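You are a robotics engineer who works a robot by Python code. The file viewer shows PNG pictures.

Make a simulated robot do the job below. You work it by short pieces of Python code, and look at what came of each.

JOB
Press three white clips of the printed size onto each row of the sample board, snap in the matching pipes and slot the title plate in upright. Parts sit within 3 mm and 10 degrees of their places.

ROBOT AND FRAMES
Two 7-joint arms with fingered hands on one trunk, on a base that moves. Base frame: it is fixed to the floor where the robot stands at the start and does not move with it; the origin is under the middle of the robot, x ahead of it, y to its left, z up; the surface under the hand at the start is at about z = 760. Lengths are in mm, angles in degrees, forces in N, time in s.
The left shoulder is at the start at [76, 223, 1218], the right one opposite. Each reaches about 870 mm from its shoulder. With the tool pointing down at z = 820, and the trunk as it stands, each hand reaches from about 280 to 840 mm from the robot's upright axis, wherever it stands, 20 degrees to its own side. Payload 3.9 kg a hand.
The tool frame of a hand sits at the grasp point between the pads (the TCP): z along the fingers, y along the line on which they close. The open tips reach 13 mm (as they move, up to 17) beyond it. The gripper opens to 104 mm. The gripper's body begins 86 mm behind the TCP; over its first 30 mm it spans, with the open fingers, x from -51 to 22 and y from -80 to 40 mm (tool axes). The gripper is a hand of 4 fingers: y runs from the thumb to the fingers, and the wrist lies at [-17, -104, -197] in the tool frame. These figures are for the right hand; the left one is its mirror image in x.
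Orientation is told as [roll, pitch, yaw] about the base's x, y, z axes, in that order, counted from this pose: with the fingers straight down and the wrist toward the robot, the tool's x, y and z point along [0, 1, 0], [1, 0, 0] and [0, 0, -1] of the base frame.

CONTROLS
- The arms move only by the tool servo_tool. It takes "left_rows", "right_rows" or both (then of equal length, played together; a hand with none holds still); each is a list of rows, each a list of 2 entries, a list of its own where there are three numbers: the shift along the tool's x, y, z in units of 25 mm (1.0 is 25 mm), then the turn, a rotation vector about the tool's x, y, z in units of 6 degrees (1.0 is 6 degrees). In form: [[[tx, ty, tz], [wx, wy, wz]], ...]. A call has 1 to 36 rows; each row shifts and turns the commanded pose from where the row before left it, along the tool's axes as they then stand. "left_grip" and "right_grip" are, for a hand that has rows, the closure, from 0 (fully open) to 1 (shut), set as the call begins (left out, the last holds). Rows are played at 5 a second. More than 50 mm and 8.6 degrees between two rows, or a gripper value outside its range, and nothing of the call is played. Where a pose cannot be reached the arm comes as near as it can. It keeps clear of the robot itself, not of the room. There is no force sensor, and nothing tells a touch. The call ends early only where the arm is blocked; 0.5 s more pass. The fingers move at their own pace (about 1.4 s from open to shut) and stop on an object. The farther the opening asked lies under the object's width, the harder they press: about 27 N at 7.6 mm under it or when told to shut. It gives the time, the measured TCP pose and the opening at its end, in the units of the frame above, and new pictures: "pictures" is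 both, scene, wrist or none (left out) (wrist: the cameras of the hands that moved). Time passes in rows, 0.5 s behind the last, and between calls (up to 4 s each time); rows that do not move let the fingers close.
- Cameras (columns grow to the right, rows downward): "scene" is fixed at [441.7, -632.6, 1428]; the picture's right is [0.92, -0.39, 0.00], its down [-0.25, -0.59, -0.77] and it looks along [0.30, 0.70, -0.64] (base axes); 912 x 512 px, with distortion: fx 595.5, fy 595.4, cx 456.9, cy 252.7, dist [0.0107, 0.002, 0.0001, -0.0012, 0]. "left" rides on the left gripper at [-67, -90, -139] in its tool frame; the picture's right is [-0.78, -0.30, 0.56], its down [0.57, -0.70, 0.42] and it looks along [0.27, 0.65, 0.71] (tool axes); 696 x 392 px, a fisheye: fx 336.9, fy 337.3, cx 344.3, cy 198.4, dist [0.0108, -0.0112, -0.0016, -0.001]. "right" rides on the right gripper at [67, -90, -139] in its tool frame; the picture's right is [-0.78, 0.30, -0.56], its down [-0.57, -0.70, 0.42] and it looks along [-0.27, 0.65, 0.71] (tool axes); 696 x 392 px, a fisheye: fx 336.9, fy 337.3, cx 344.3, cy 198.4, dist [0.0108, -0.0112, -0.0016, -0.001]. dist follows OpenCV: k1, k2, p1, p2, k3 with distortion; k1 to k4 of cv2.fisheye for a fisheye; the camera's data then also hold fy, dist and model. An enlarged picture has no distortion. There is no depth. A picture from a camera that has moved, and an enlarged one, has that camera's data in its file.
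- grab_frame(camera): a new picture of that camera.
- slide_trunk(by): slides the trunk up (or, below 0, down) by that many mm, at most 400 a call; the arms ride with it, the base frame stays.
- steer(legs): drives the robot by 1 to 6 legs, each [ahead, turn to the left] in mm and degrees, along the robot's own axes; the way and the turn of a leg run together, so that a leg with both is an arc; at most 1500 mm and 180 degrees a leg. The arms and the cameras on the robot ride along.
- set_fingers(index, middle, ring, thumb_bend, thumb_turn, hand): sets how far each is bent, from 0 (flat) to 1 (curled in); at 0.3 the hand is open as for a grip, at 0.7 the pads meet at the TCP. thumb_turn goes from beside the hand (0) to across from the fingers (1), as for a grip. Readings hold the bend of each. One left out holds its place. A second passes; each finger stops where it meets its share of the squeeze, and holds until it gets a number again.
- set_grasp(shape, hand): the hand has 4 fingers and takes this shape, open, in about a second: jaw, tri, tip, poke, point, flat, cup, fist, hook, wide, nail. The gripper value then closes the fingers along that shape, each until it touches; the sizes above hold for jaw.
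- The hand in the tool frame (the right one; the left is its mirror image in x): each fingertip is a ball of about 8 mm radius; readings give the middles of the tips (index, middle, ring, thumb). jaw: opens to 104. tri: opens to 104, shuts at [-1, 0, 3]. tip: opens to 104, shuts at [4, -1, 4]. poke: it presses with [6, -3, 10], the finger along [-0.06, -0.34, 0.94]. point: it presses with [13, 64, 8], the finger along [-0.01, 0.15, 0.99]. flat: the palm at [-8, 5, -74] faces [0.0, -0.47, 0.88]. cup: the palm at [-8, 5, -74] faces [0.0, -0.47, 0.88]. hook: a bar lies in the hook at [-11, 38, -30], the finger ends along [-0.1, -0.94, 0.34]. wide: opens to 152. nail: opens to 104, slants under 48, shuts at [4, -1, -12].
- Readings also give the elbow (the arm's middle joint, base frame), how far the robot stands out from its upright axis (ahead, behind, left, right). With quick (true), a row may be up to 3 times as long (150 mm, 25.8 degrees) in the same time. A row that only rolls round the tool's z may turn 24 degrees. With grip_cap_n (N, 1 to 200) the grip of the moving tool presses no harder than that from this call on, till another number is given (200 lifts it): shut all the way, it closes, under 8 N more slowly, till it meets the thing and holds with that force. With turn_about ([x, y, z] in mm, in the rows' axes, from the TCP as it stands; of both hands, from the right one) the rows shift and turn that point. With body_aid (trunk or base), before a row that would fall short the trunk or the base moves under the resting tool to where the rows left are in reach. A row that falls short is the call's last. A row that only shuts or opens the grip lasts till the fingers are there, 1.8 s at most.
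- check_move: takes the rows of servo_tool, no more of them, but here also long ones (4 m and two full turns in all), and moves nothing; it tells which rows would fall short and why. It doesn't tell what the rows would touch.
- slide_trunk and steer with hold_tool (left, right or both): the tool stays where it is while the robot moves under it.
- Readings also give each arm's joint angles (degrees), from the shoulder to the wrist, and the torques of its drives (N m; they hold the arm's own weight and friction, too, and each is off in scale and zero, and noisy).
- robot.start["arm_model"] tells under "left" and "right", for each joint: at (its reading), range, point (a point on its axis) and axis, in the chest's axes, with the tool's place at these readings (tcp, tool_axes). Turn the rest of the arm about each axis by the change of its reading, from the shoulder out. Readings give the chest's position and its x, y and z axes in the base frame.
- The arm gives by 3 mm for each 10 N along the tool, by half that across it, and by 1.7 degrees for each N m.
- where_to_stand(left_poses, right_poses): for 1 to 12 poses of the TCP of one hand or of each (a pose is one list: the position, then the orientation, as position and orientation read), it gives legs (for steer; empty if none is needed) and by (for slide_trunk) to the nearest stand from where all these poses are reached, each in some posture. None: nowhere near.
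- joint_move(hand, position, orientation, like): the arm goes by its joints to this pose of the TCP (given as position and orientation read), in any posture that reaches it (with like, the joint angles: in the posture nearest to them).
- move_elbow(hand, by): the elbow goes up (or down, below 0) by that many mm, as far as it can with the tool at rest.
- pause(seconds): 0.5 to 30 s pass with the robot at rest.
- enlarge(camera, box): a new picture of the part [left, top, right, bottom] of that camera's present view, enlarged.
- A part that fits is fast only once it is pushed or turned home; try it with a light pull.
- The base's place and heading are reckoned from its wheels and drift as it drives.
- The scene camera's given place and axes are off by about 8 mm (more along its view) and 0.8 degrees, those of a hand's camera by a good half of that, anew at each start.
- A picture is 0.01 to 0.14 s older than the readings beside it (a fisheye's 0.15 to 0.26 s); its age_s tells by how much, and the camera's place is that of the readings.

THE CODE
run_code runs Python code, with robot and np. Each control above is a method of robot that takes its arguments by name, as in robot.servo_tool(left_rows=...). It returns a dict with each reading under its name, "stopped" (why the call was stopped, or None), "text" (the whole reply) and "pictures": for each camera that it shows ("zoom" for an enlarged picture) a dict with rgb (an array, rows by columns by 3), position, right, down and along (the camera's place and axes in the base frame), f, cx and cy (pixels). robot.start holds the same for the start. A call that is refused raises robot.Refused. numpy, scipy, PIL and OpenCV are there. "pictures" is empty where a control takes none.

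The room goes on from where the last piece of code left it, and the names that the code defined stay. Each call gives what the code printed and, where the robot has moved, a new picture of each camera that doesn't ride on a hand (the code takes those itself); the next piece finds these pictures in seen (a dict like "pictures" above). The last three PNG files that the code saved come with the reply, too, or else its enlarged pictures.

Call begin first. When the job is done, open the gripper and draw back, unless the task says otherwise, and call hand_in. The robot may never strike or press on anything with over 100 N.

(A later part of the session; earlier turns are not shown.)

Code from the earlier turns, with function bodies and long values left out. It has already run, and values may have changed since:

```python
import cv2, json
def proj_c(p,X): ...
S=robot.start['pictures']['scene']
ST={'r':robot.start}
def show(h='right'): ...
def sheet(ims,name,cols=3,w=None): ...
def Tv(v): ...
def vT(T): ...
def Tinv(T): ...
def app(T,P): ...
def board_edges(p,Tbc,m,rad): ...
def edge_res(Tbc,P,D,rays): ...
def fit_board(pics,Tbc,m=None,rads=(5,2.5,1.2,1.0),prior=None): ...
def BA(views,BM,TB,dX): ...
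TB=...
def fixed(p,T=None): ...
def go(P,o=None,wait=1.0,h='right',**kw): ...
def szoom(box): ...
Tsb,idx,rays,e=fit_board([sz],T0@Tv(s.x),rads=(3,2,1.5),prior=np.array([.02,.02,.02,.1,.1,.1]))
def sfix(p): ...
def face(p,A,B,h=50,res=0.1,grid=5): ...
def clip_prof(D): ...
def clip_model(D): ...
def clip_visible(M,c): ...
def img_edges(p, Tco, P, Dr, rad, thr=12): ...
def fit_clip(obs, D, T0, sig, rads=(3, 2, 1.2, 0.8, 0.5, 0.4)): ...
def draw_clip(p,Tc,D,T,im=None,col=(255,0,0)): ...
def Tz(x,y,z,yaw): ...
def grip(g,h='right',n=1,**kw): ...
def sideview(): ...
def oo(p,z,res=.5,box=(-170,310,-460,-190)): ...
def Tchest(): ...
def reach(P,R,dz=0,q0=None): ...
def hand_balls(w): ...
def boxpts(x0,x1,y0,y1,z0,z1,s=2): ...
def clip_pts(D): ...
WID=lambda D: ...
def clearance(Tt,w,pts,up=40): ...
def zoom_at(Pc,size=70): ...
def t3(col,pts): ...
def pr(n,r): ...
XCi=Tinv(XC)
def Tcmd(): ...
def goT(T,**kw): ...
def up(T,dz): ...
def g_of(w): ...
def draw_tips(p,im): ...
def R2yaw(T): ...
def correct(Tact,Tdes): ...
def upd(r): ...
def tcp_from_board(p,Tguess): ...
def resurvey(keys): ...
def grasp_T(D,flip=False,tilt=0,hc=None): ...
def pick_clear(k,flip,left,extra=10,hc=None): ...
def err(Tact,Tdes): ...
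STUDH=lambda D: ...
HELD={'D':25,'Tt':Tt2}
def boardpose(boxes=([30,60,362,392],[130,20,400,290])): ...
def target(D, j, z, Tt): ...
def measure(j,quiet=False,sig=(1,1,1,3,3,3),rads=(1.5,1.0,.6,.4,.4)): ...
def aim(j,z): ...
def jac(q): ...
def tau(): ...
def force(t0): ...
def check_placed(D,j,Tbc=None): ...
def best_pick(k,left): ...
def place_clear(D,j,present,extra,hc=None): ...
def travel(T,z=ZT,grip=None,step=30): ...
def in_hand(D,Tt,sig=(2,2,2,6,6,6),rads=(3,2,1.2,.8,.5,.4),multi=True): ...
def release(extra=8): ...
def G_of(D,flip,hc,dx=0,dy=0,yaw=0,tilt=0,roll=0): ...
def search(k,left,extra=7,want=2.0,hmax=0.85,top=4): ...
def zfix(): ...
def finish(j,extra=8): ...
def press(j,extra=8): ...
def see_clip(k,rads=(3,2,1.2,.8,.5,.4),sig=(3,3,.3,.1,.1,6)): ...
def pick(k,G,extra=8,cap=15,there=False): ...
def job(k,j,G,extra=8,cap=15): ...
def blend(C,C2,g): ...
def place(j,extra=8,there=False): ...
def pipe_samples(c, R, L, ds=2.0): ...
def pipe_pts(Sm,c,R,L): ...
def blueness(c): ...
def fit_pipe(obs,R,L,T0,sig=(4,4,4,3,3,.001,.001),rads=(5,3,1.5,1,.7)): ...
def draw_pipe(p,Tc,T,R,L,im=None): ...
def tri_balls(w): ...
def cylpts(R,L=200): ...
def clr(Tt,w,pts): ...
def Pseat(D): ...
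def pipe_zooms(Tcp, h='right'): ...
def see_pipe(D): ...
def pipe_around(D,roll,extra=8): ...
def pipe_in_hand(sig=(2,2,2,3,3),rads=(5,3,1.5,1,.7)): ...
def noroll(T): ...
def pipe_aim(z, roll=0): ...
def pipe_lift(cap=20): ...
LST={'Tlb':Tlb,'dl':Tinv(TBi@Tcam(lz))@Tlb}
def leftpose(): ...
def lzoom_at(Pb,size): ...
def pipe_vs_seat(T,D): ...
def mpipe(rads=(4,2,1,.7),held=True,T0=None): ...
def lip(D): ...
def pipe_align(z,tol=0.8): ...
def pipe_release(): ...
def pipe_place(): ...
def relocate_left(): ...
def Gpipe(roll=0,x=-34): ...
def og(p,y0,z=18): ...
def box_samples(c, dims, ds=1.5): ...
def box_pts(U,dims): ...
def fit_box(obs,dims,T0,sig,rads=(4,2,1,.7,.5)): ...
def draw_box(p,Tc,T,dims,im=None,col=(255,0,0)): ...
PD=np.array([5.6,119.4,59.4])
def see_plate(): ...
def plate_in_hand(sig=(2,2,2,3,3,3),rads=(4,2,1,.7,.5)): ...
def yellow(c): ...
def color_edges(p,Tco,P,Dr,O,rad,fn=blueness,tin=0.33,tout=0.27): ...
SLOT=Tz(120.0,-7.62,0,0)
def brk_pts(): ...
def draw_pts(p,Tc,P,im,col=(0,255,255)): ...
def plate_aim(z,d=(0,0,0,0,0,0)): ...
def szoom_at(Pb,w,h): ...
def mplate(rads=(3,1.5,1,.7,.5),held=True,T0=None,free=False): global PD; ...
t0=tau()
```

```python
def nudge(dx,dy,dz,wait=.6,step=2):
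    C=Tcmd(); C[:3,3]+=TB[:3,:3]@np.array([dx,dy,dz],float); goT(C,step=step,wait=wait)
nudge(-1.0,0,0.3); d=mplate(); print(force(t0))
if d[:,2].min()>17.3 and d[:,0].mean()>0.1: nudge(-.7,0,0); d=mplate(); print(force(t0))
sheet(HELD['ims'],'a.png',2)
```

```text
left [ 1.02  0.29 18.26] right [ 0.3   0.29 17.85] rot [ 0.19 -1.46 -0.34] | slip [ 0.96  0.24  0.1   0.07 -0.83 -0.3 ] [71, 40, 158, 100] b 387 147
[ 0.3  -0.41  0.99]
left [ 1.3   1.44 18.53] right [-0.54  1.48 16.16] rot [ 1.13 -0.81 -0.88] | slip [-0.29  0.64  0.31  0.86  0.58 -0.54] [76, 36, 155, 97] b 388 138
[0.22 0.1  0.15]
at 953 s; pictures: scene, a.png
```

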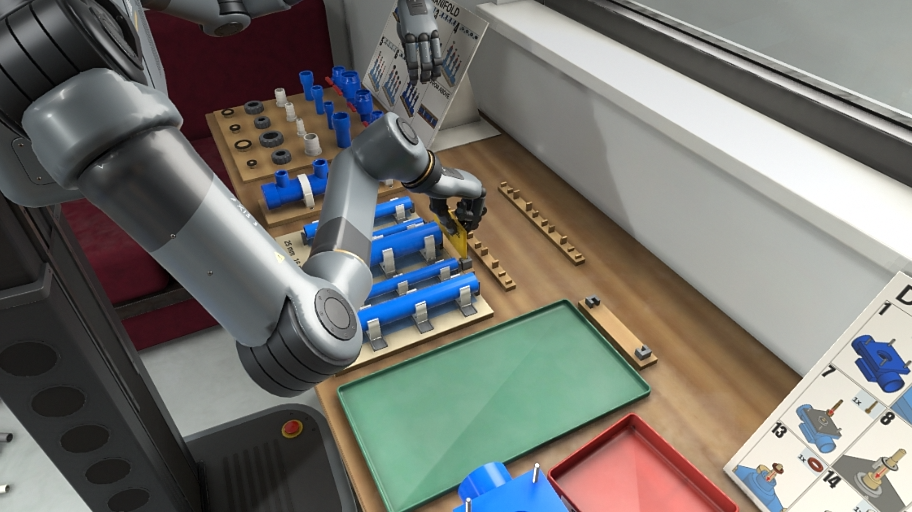

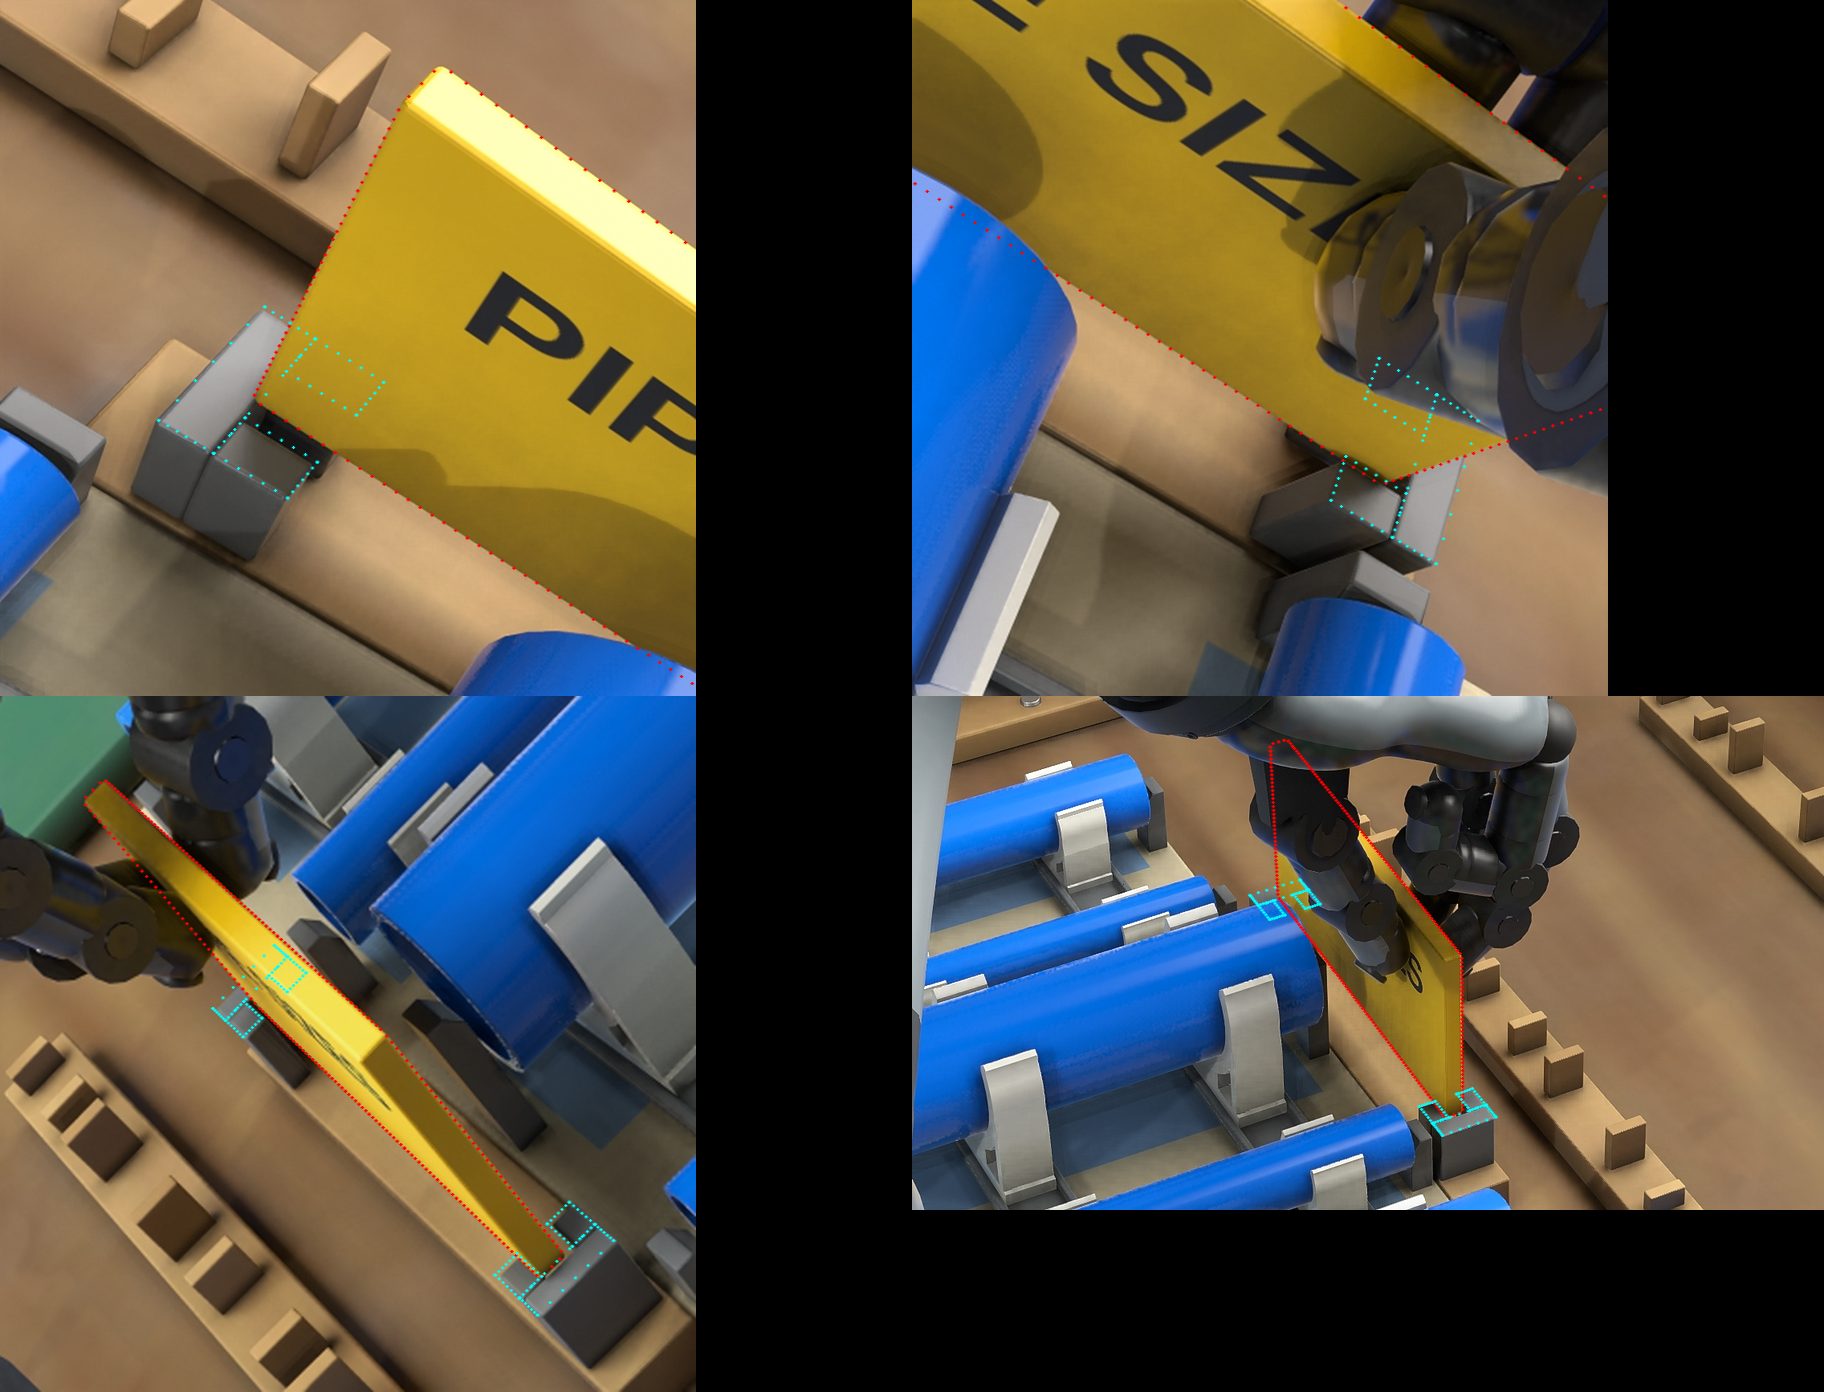

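```python
for it in range(8):
    goT(blend(Tcmd(),correct(HELD['Tact'],plate_aim(16.8,(0,-.4,0,2.6,0,0))),1 if it==0 else .6),step=3,wait=.6); d=mplate(); print('   ',force(t0))
    if -.55<d[0,0]<.25 and -.8<d[0,1]<.25 and d[1,2]<16.5: print('aligned'); break
    if abs(force(t0)).max()>8: break
sheet(HELD['ims'],'a.png',2)
```

```text
left [-0.62 -0.44 20.84] right [-0.72 -0.27 14.57] rot [ 2.99  0.64 -0.03] | slip [-0.4   0.77  0.42  0.82  0.48  0.07] [71, 39, 154, 80] b 360 151
    [-0.4   0.86  0.86]
left [-0.73 -0.43 19.3 ] right [-0.66 -0.34 14.63] rot [ 2.23 -0.08  0.03] | slip [ 0.23 -0.52 -0.35 -0.53 -0.29  0.07] [69, 38, 159, 76] b 376 150
    [0.33 1.   0.2 ]
left [-0.71 -0.39 19.3 ] right [-0.67 -0.31 14.67] rot [ 2.21 -0.07  0.02] | slip [-0.02  0.03  0.02 -0.02  0.01 -0.03] [71, 38, 165, 79] b 376 158
    [ 1.06  1.75 -0.63]
left [ 0.44 -0.46 20.57] right [ 0.31 -0.29 14.19] rot [ 3.05  0.23 -0.06] | slip [-0.38  0.32  0.22  0.33  0.52 -0.09] [60, 41, 160, 80] b 356 156
    [-0.01  1.84  0.43]
left [ 0.11 -0.44 19.31] right [ 0.29 -0.33 14.18] rot [ 2.45 -0.55  0.07] | slip [ 0.54 -0.55 -0.31 -0.55 -0.77  0.16] [70, 39, 161, 79] b 370 150
    [0.03 0.77 0.47]
aligned
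at 958 s; pictures: scene, a.png
```

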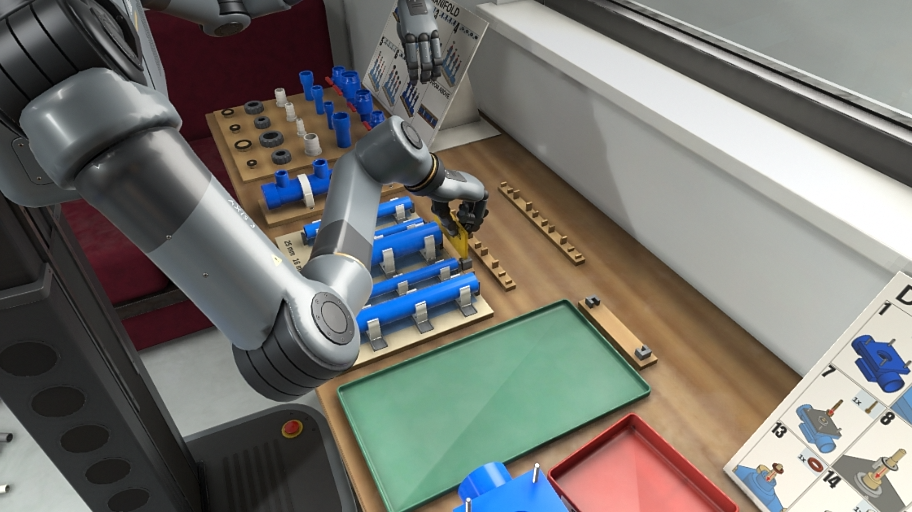

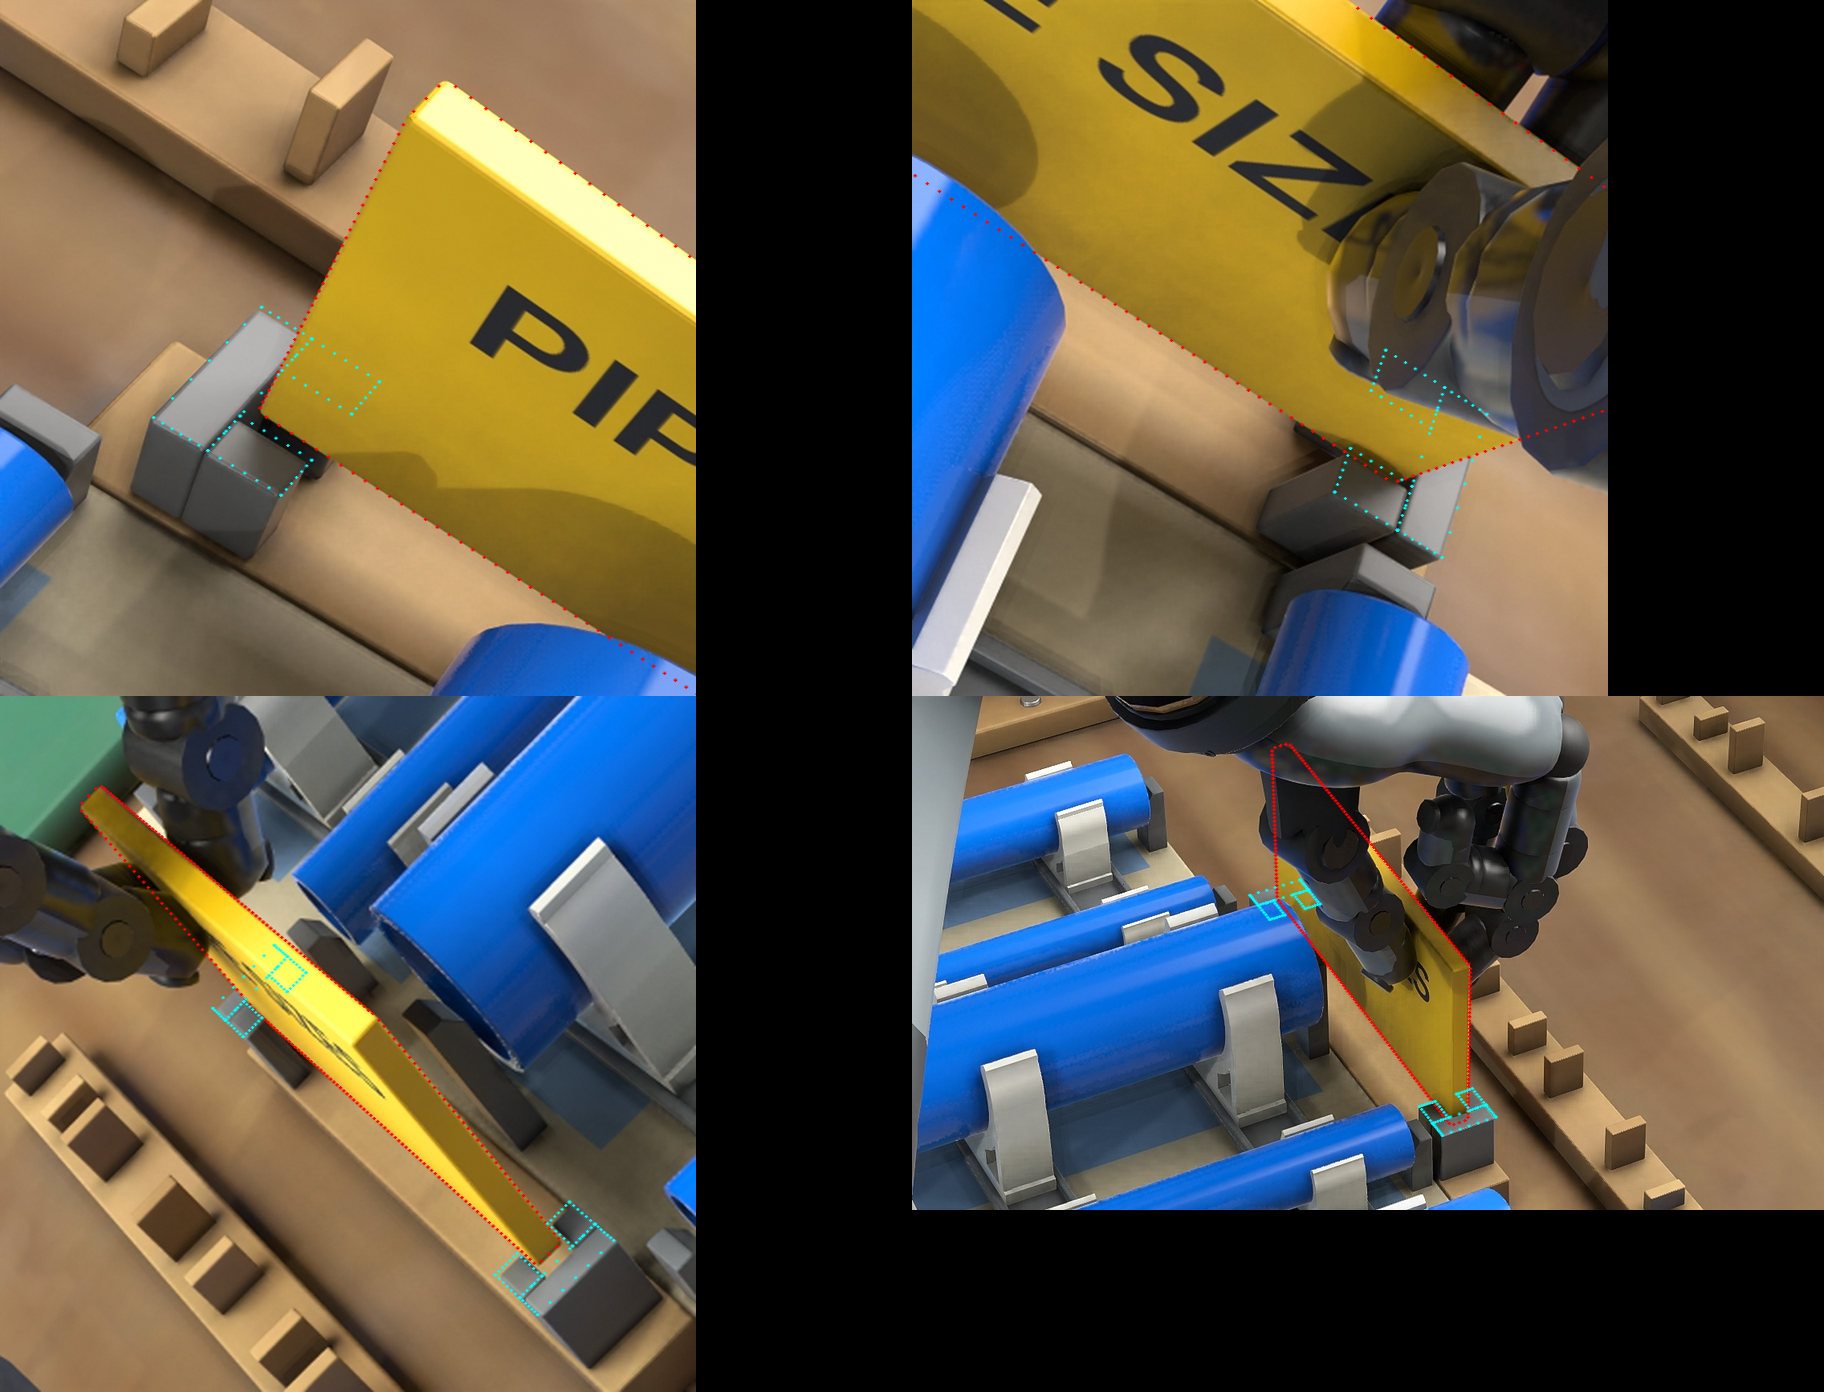

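```python
goT(correct(HELD['Tact'],plate_aim(14.6,(-.15,-.4,0,0.4,-.3,0))),n=3,wait=.6); d=mplate(); print('   ',force(t0))
sheet(HELD['ims'],'a.png',2)
```

```text
left [-0.67 -0.44 14.98] right [-0.59 -0.43 13.41] rot [0.75 0.1  0.04] | slip [-0.15  0.44  0.22  0.47  0.25 -0.06] [65, 33, 146, 83] b 384 150
    [0.2  1.78 0.34]
at 960 s; pictures: scene, a.png
```

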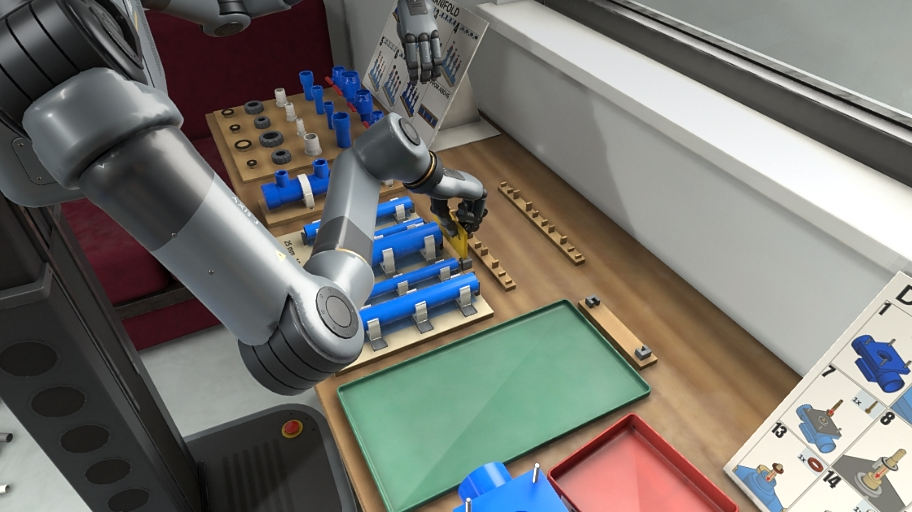

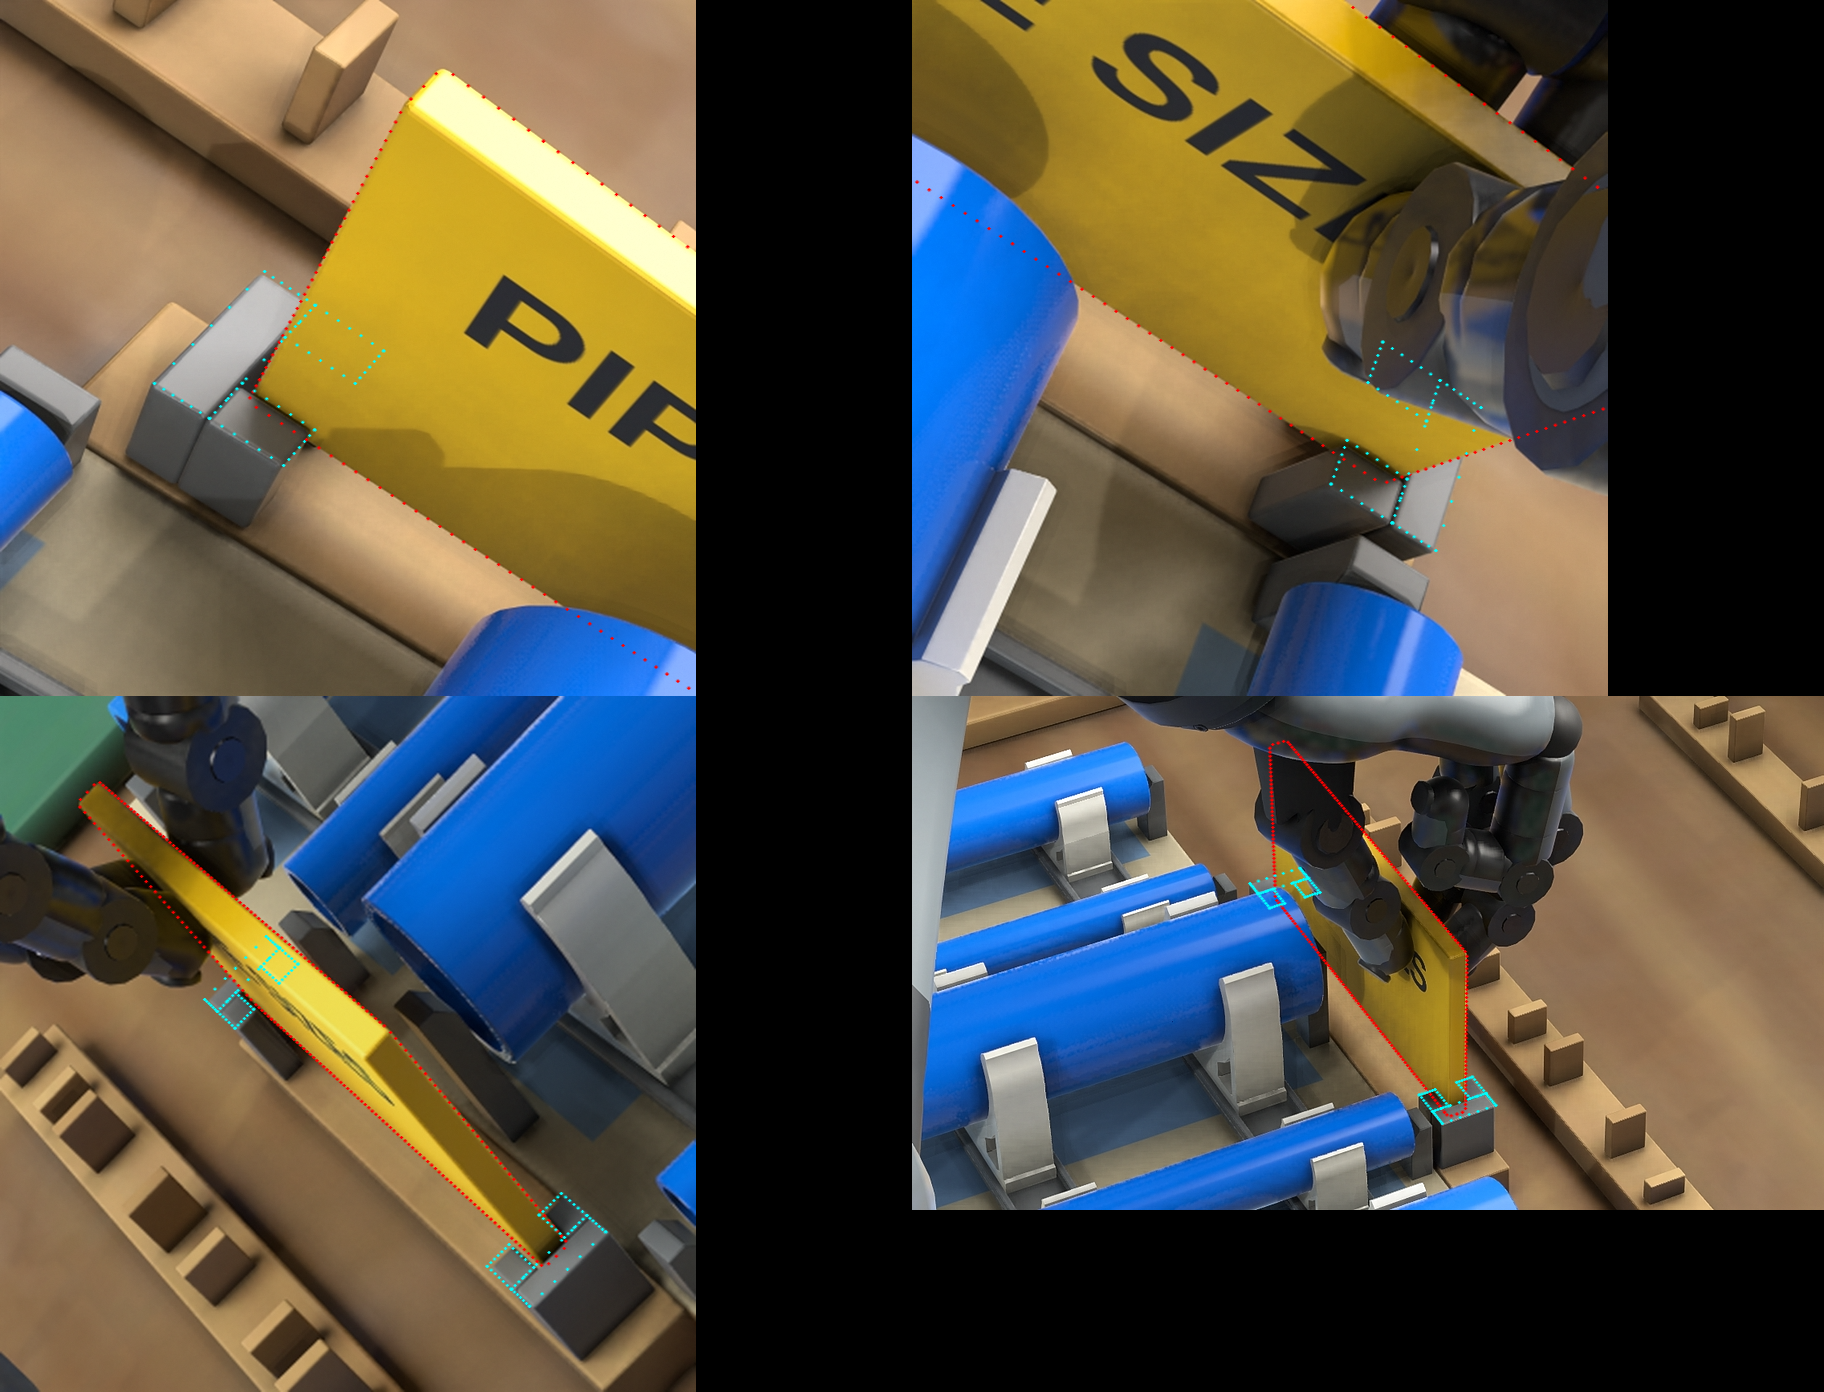

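```python
goT(correct(HELD['Tact'],plate_aim(9,(-.1,0,0,0,0,0))),step=1.5,wait=.6); d=mplate(); F=force(t0); print('   ',F)
for i in range(7):
    if F[2]>11: break
    nudge(0,0,-3.5 if F[2]<4 else -2.5,step=1.5); d=mplate(); F=force(t0); print('   ',F)
sheet(HELD['ims'],'a.png',2)
```

```text
left [ 0.22 -0.5   9.12] right [ 0.2  -0.5   9.76] rot [-0.31  0.04 -0.01] | slip [-0.13 -0.31 -0.11 -0.38  0.11 -0.01] [65, 30, 154, 72] b 370 173
    [0.02 0.58 0.09]
left [ 0.18 -0.52  3.58] right [ 0.15 -0.5   5.52] rot [-0.93  0.39 -0.02] | slip [-0.27 -0.57 -0.36 -0.63  0.34 -0.02] [42, 25, 130, 59] b 368 155
    [-0.29  0.64  0.  ]
left [-0.18 -0.52  0.52] right [-0.14 -0.51  1.9 ] rot [-0.66  1.36  0.01] | slip [-0.81  0.25  0.08  0.27  0.95  0.05] [38, 10, 118, 42] b 362 161
    [-0.06  1.02 -0.16]
left [-0.28 -0.02  0.42] right [-0.22 -0.02 -0.23] rot [0.31 1.63 0.03] | slip [-0.2   0.7   0.49  0.96  0.33  0.05] [40, 9, 118, 42] b 373 173
    [-0.5  -0.05  2.82]
left [-0.28 -0.07  0.34] right [-0.25 -0.07 -0.19] rot [0.25 0.14 0.01] | slip [ 1.02 -0.08  0.4  -0.12 -1.24 -0.06] [39, 7, 121, 37] b 366 165
    [1.01 0.6  6.85]
left [-0.34 -0.09  0.51] right [-0.28 -0.09  0.01] rot [0.24 1.82 0.04] | slip [-1.19  0.05  0.61 -0.05  1.73 -0.03] [36, 10, 110, 39] b 355 164
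    [-1.21  0.89 10.32]
left [-0.39 -0.06  0.52] right [-0.28 -0.05 -0.14] rot [0.32 1.92 0.06] | slip [-0.35 -0.1   1.33  0.04  0.17  0.  ] [35, 7, 127, 38] b 343 173
    [-2.07 -0.27 13.25]
at 970 s; pictures: scene, a.png
```

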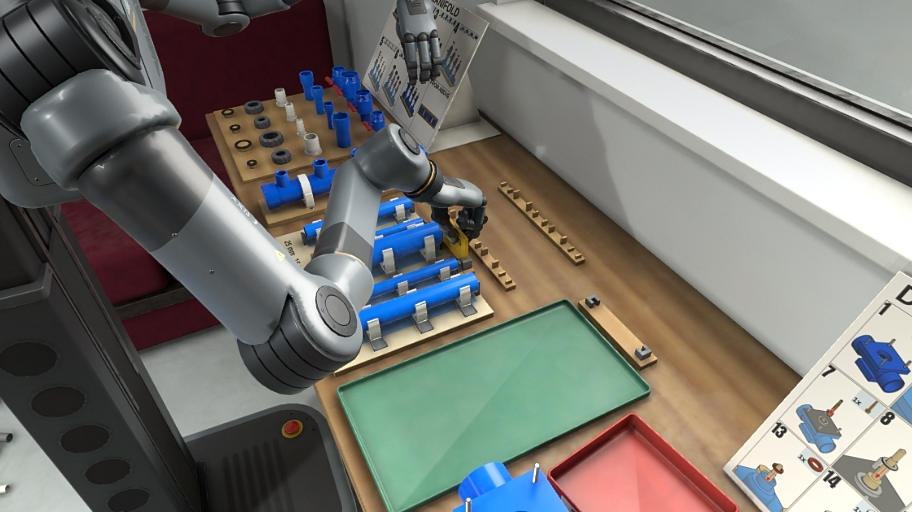

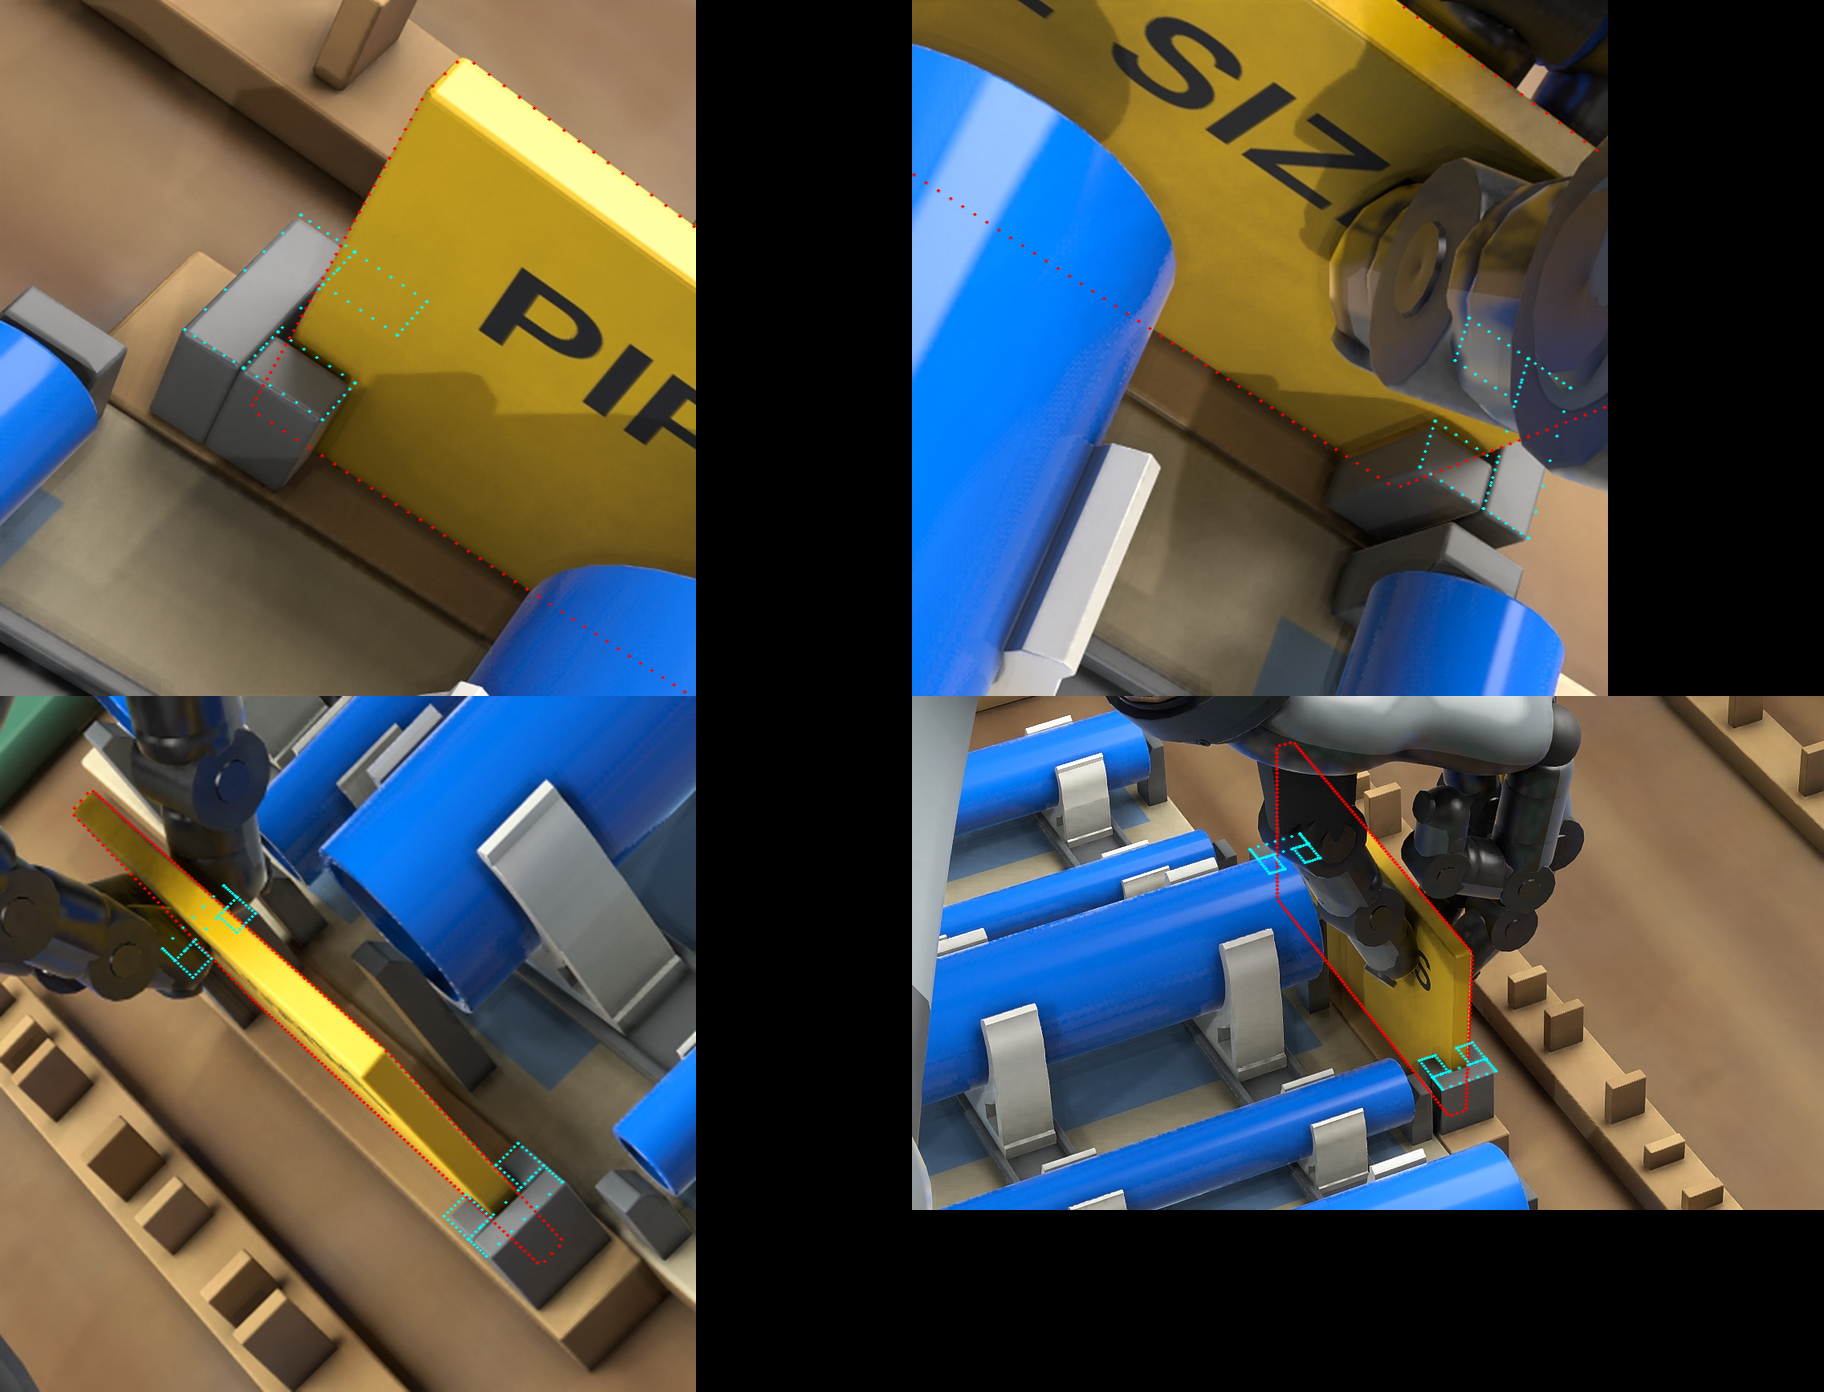

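```python
nudge(0,0,8,step=2); d=mplate(); F=force(t0); print('   ',F)
for i in range(4):
    if F[2]<-4 or d[:,2].max()>1.6: break
    nudge(0,0,1.5); d=mplate(); F=force(t0); print('   ',F)
sheet(HELD['ims'][2:3],'a.png',1,500)
```

```text
left [-0.53 -0.37  1.28] right [-0.41 -0.37  0.16] rot [0.53 2.33 0.07] | slip [ 0.12  0.59 -0.51  0.36  0.01  0.08] [35, 9, 122, 37] b 359 169
    [-1.54  2.39  1.79]
left [-0.68  0.02  4.03] right [-0.85  0.08  0.18] rot [ 1.84  3.83 -0.02] | slip [-1.14  0.94  0.52  1.3   1.46 -0.01] [41, 9, 129, 36] b 349 159
    [-0.65  1.54 -0.44]
at 973 s; pictures: scene, a.png
```

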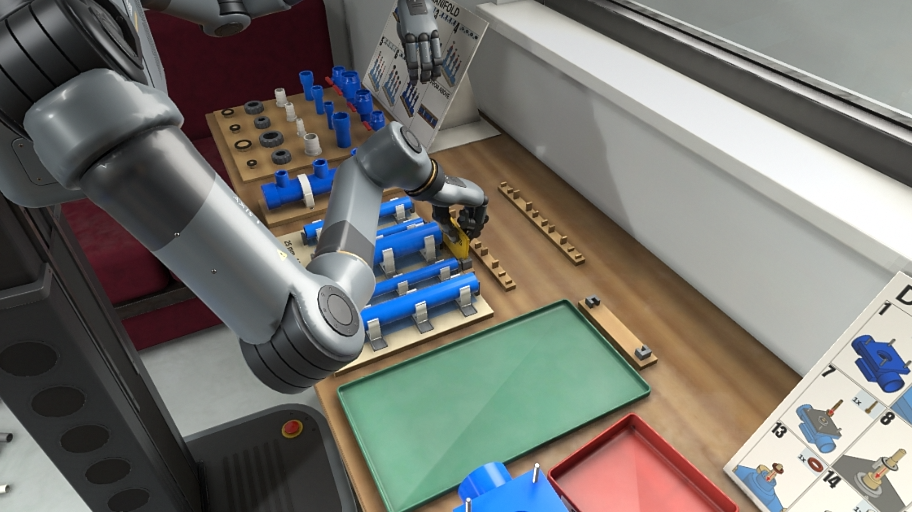

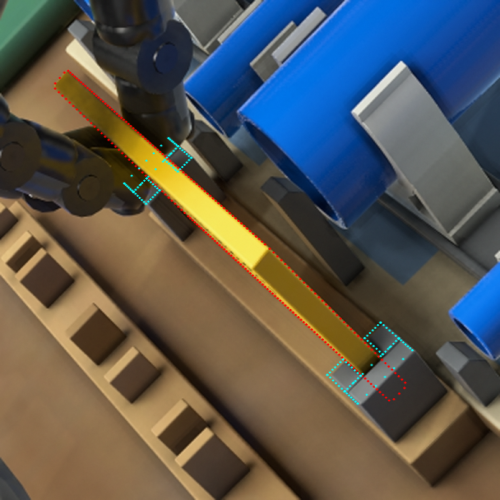

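```python
goT(correct(HELD['Tact'],plate_aim(0,(-.1,0,0,0,0,0))),n=3,wait=.6); d=mplate(); F=force(t0); print('   ',F)
for i in range(6):
    if F[2]>19: break
    nudge(0,0,-3.5,step=1.5); d=mplate(); F=force(t0); print('   ',F,ST['r']['right_fingertips'][0])
    if HELD['Tt'][2,3]<44: break
sheet(HELD['ims'][2:3],'a.png',1,500)
```

```text
left [ 0.27 -0.11  0.21] right [ 0.22 -0.11  0.12] rot [ 0.04 -0.04 -0.03] | slip [ 0.34  0.04  0.09  0.3   0.2  -0.02] [37, 8, 120, 35] b 337 165
    [0.82 0.34 1.54]
left [0.22 0.62 0.24] right [0.21 0.62 0.17] rot [ 0.03 -0.07 -0.01] | slip [-0.07 -0.18  0.44 -0.02  0.13  0.03] [37, 7, 127, 43] b 325 172
    [ 1.3  -0.64  5.74] [7.4, 7.8, 2.5]
left [0.24 0.66 0.24] right [0.23 0.66 0.11] rot [ 0.06 -0.06 -0.01] | slip [-0.02  0.07  0.75 -0.02  0.13 -0.08] [39, 6, 117, 41] b 338 169
    [1.55 0.19 8.42] [7.4, 7.8, 2.5]
left [0.11 0.76 0.28] right [0.21 0.76 0.05] rot [0.11 0.26 0.05] | slip [-0.61 -0.14  1.54  0.03  0.42 -0.02] [40, 3, 131, 44] b 327 169
    [-0.56 -0.65 13.14] [7.4, 7.8, 2.5]
left [0.24 0.91 0.27] right [ 0.24  0.91 -0.08] rot [ 0.17  0.04 -0.  ] | slip [ 0.08 -0.42  5.06  0.13 -0.16 -0.06] [39, 0, 106, 42] b 327 165
    [ 0.83 -0.78 12.52] [7.4, 7.8, 2.5]
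at 980 s; pictures: scene, a.png
```

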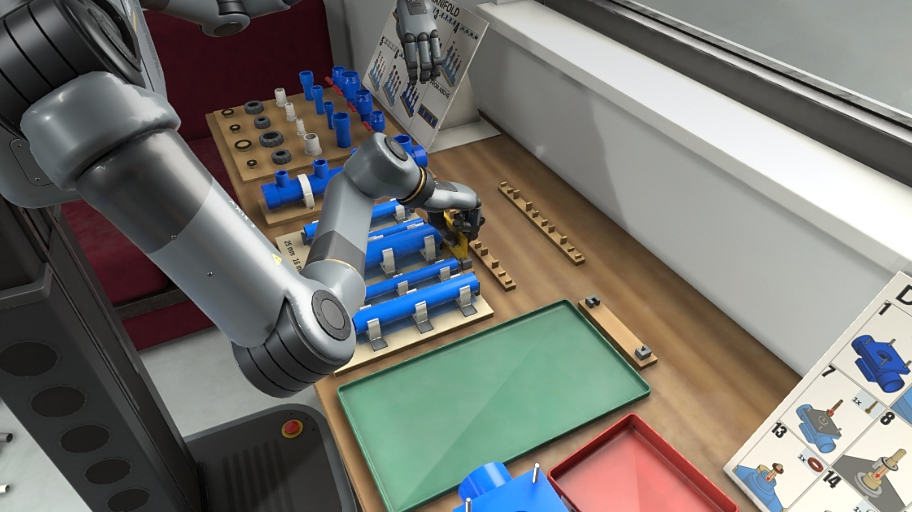

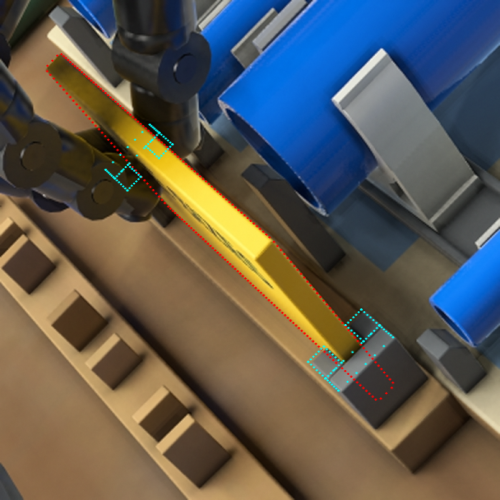

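```python
nudge(0,0,4.5,step=2,wait=.5); print(force(t0))
grip(g_of(17)); upd(robot.pause(seconds=.5)); print(ST['r']['right_fingertips'])
nudge(0,0,36,step=4,wait=0); nudge(0,0,30,step=10,wait=.8)
d=mplate(held=False,T0=SLOT); sheet(HELD['ims'],'a.png',2)
```

```text
[1.65 1.1  3.55]
[[7.4, 17.9, 3.9], [-11.1, 17.0, 4.0], [-30.1, -7.5, -53.6], [0.2, -17.4, 3.1]]
left [ 0.27 -0.09  0.52] right [-0.31 -0.09  0.13] rot [ 0.18 -0.03 -0.28] | slip [-0.02 -0.09  0.33  0.18 -0.03 -0.28] [43, 29, 166, 83] b 378 177
at 988 s; pictures: scene, a.png
```

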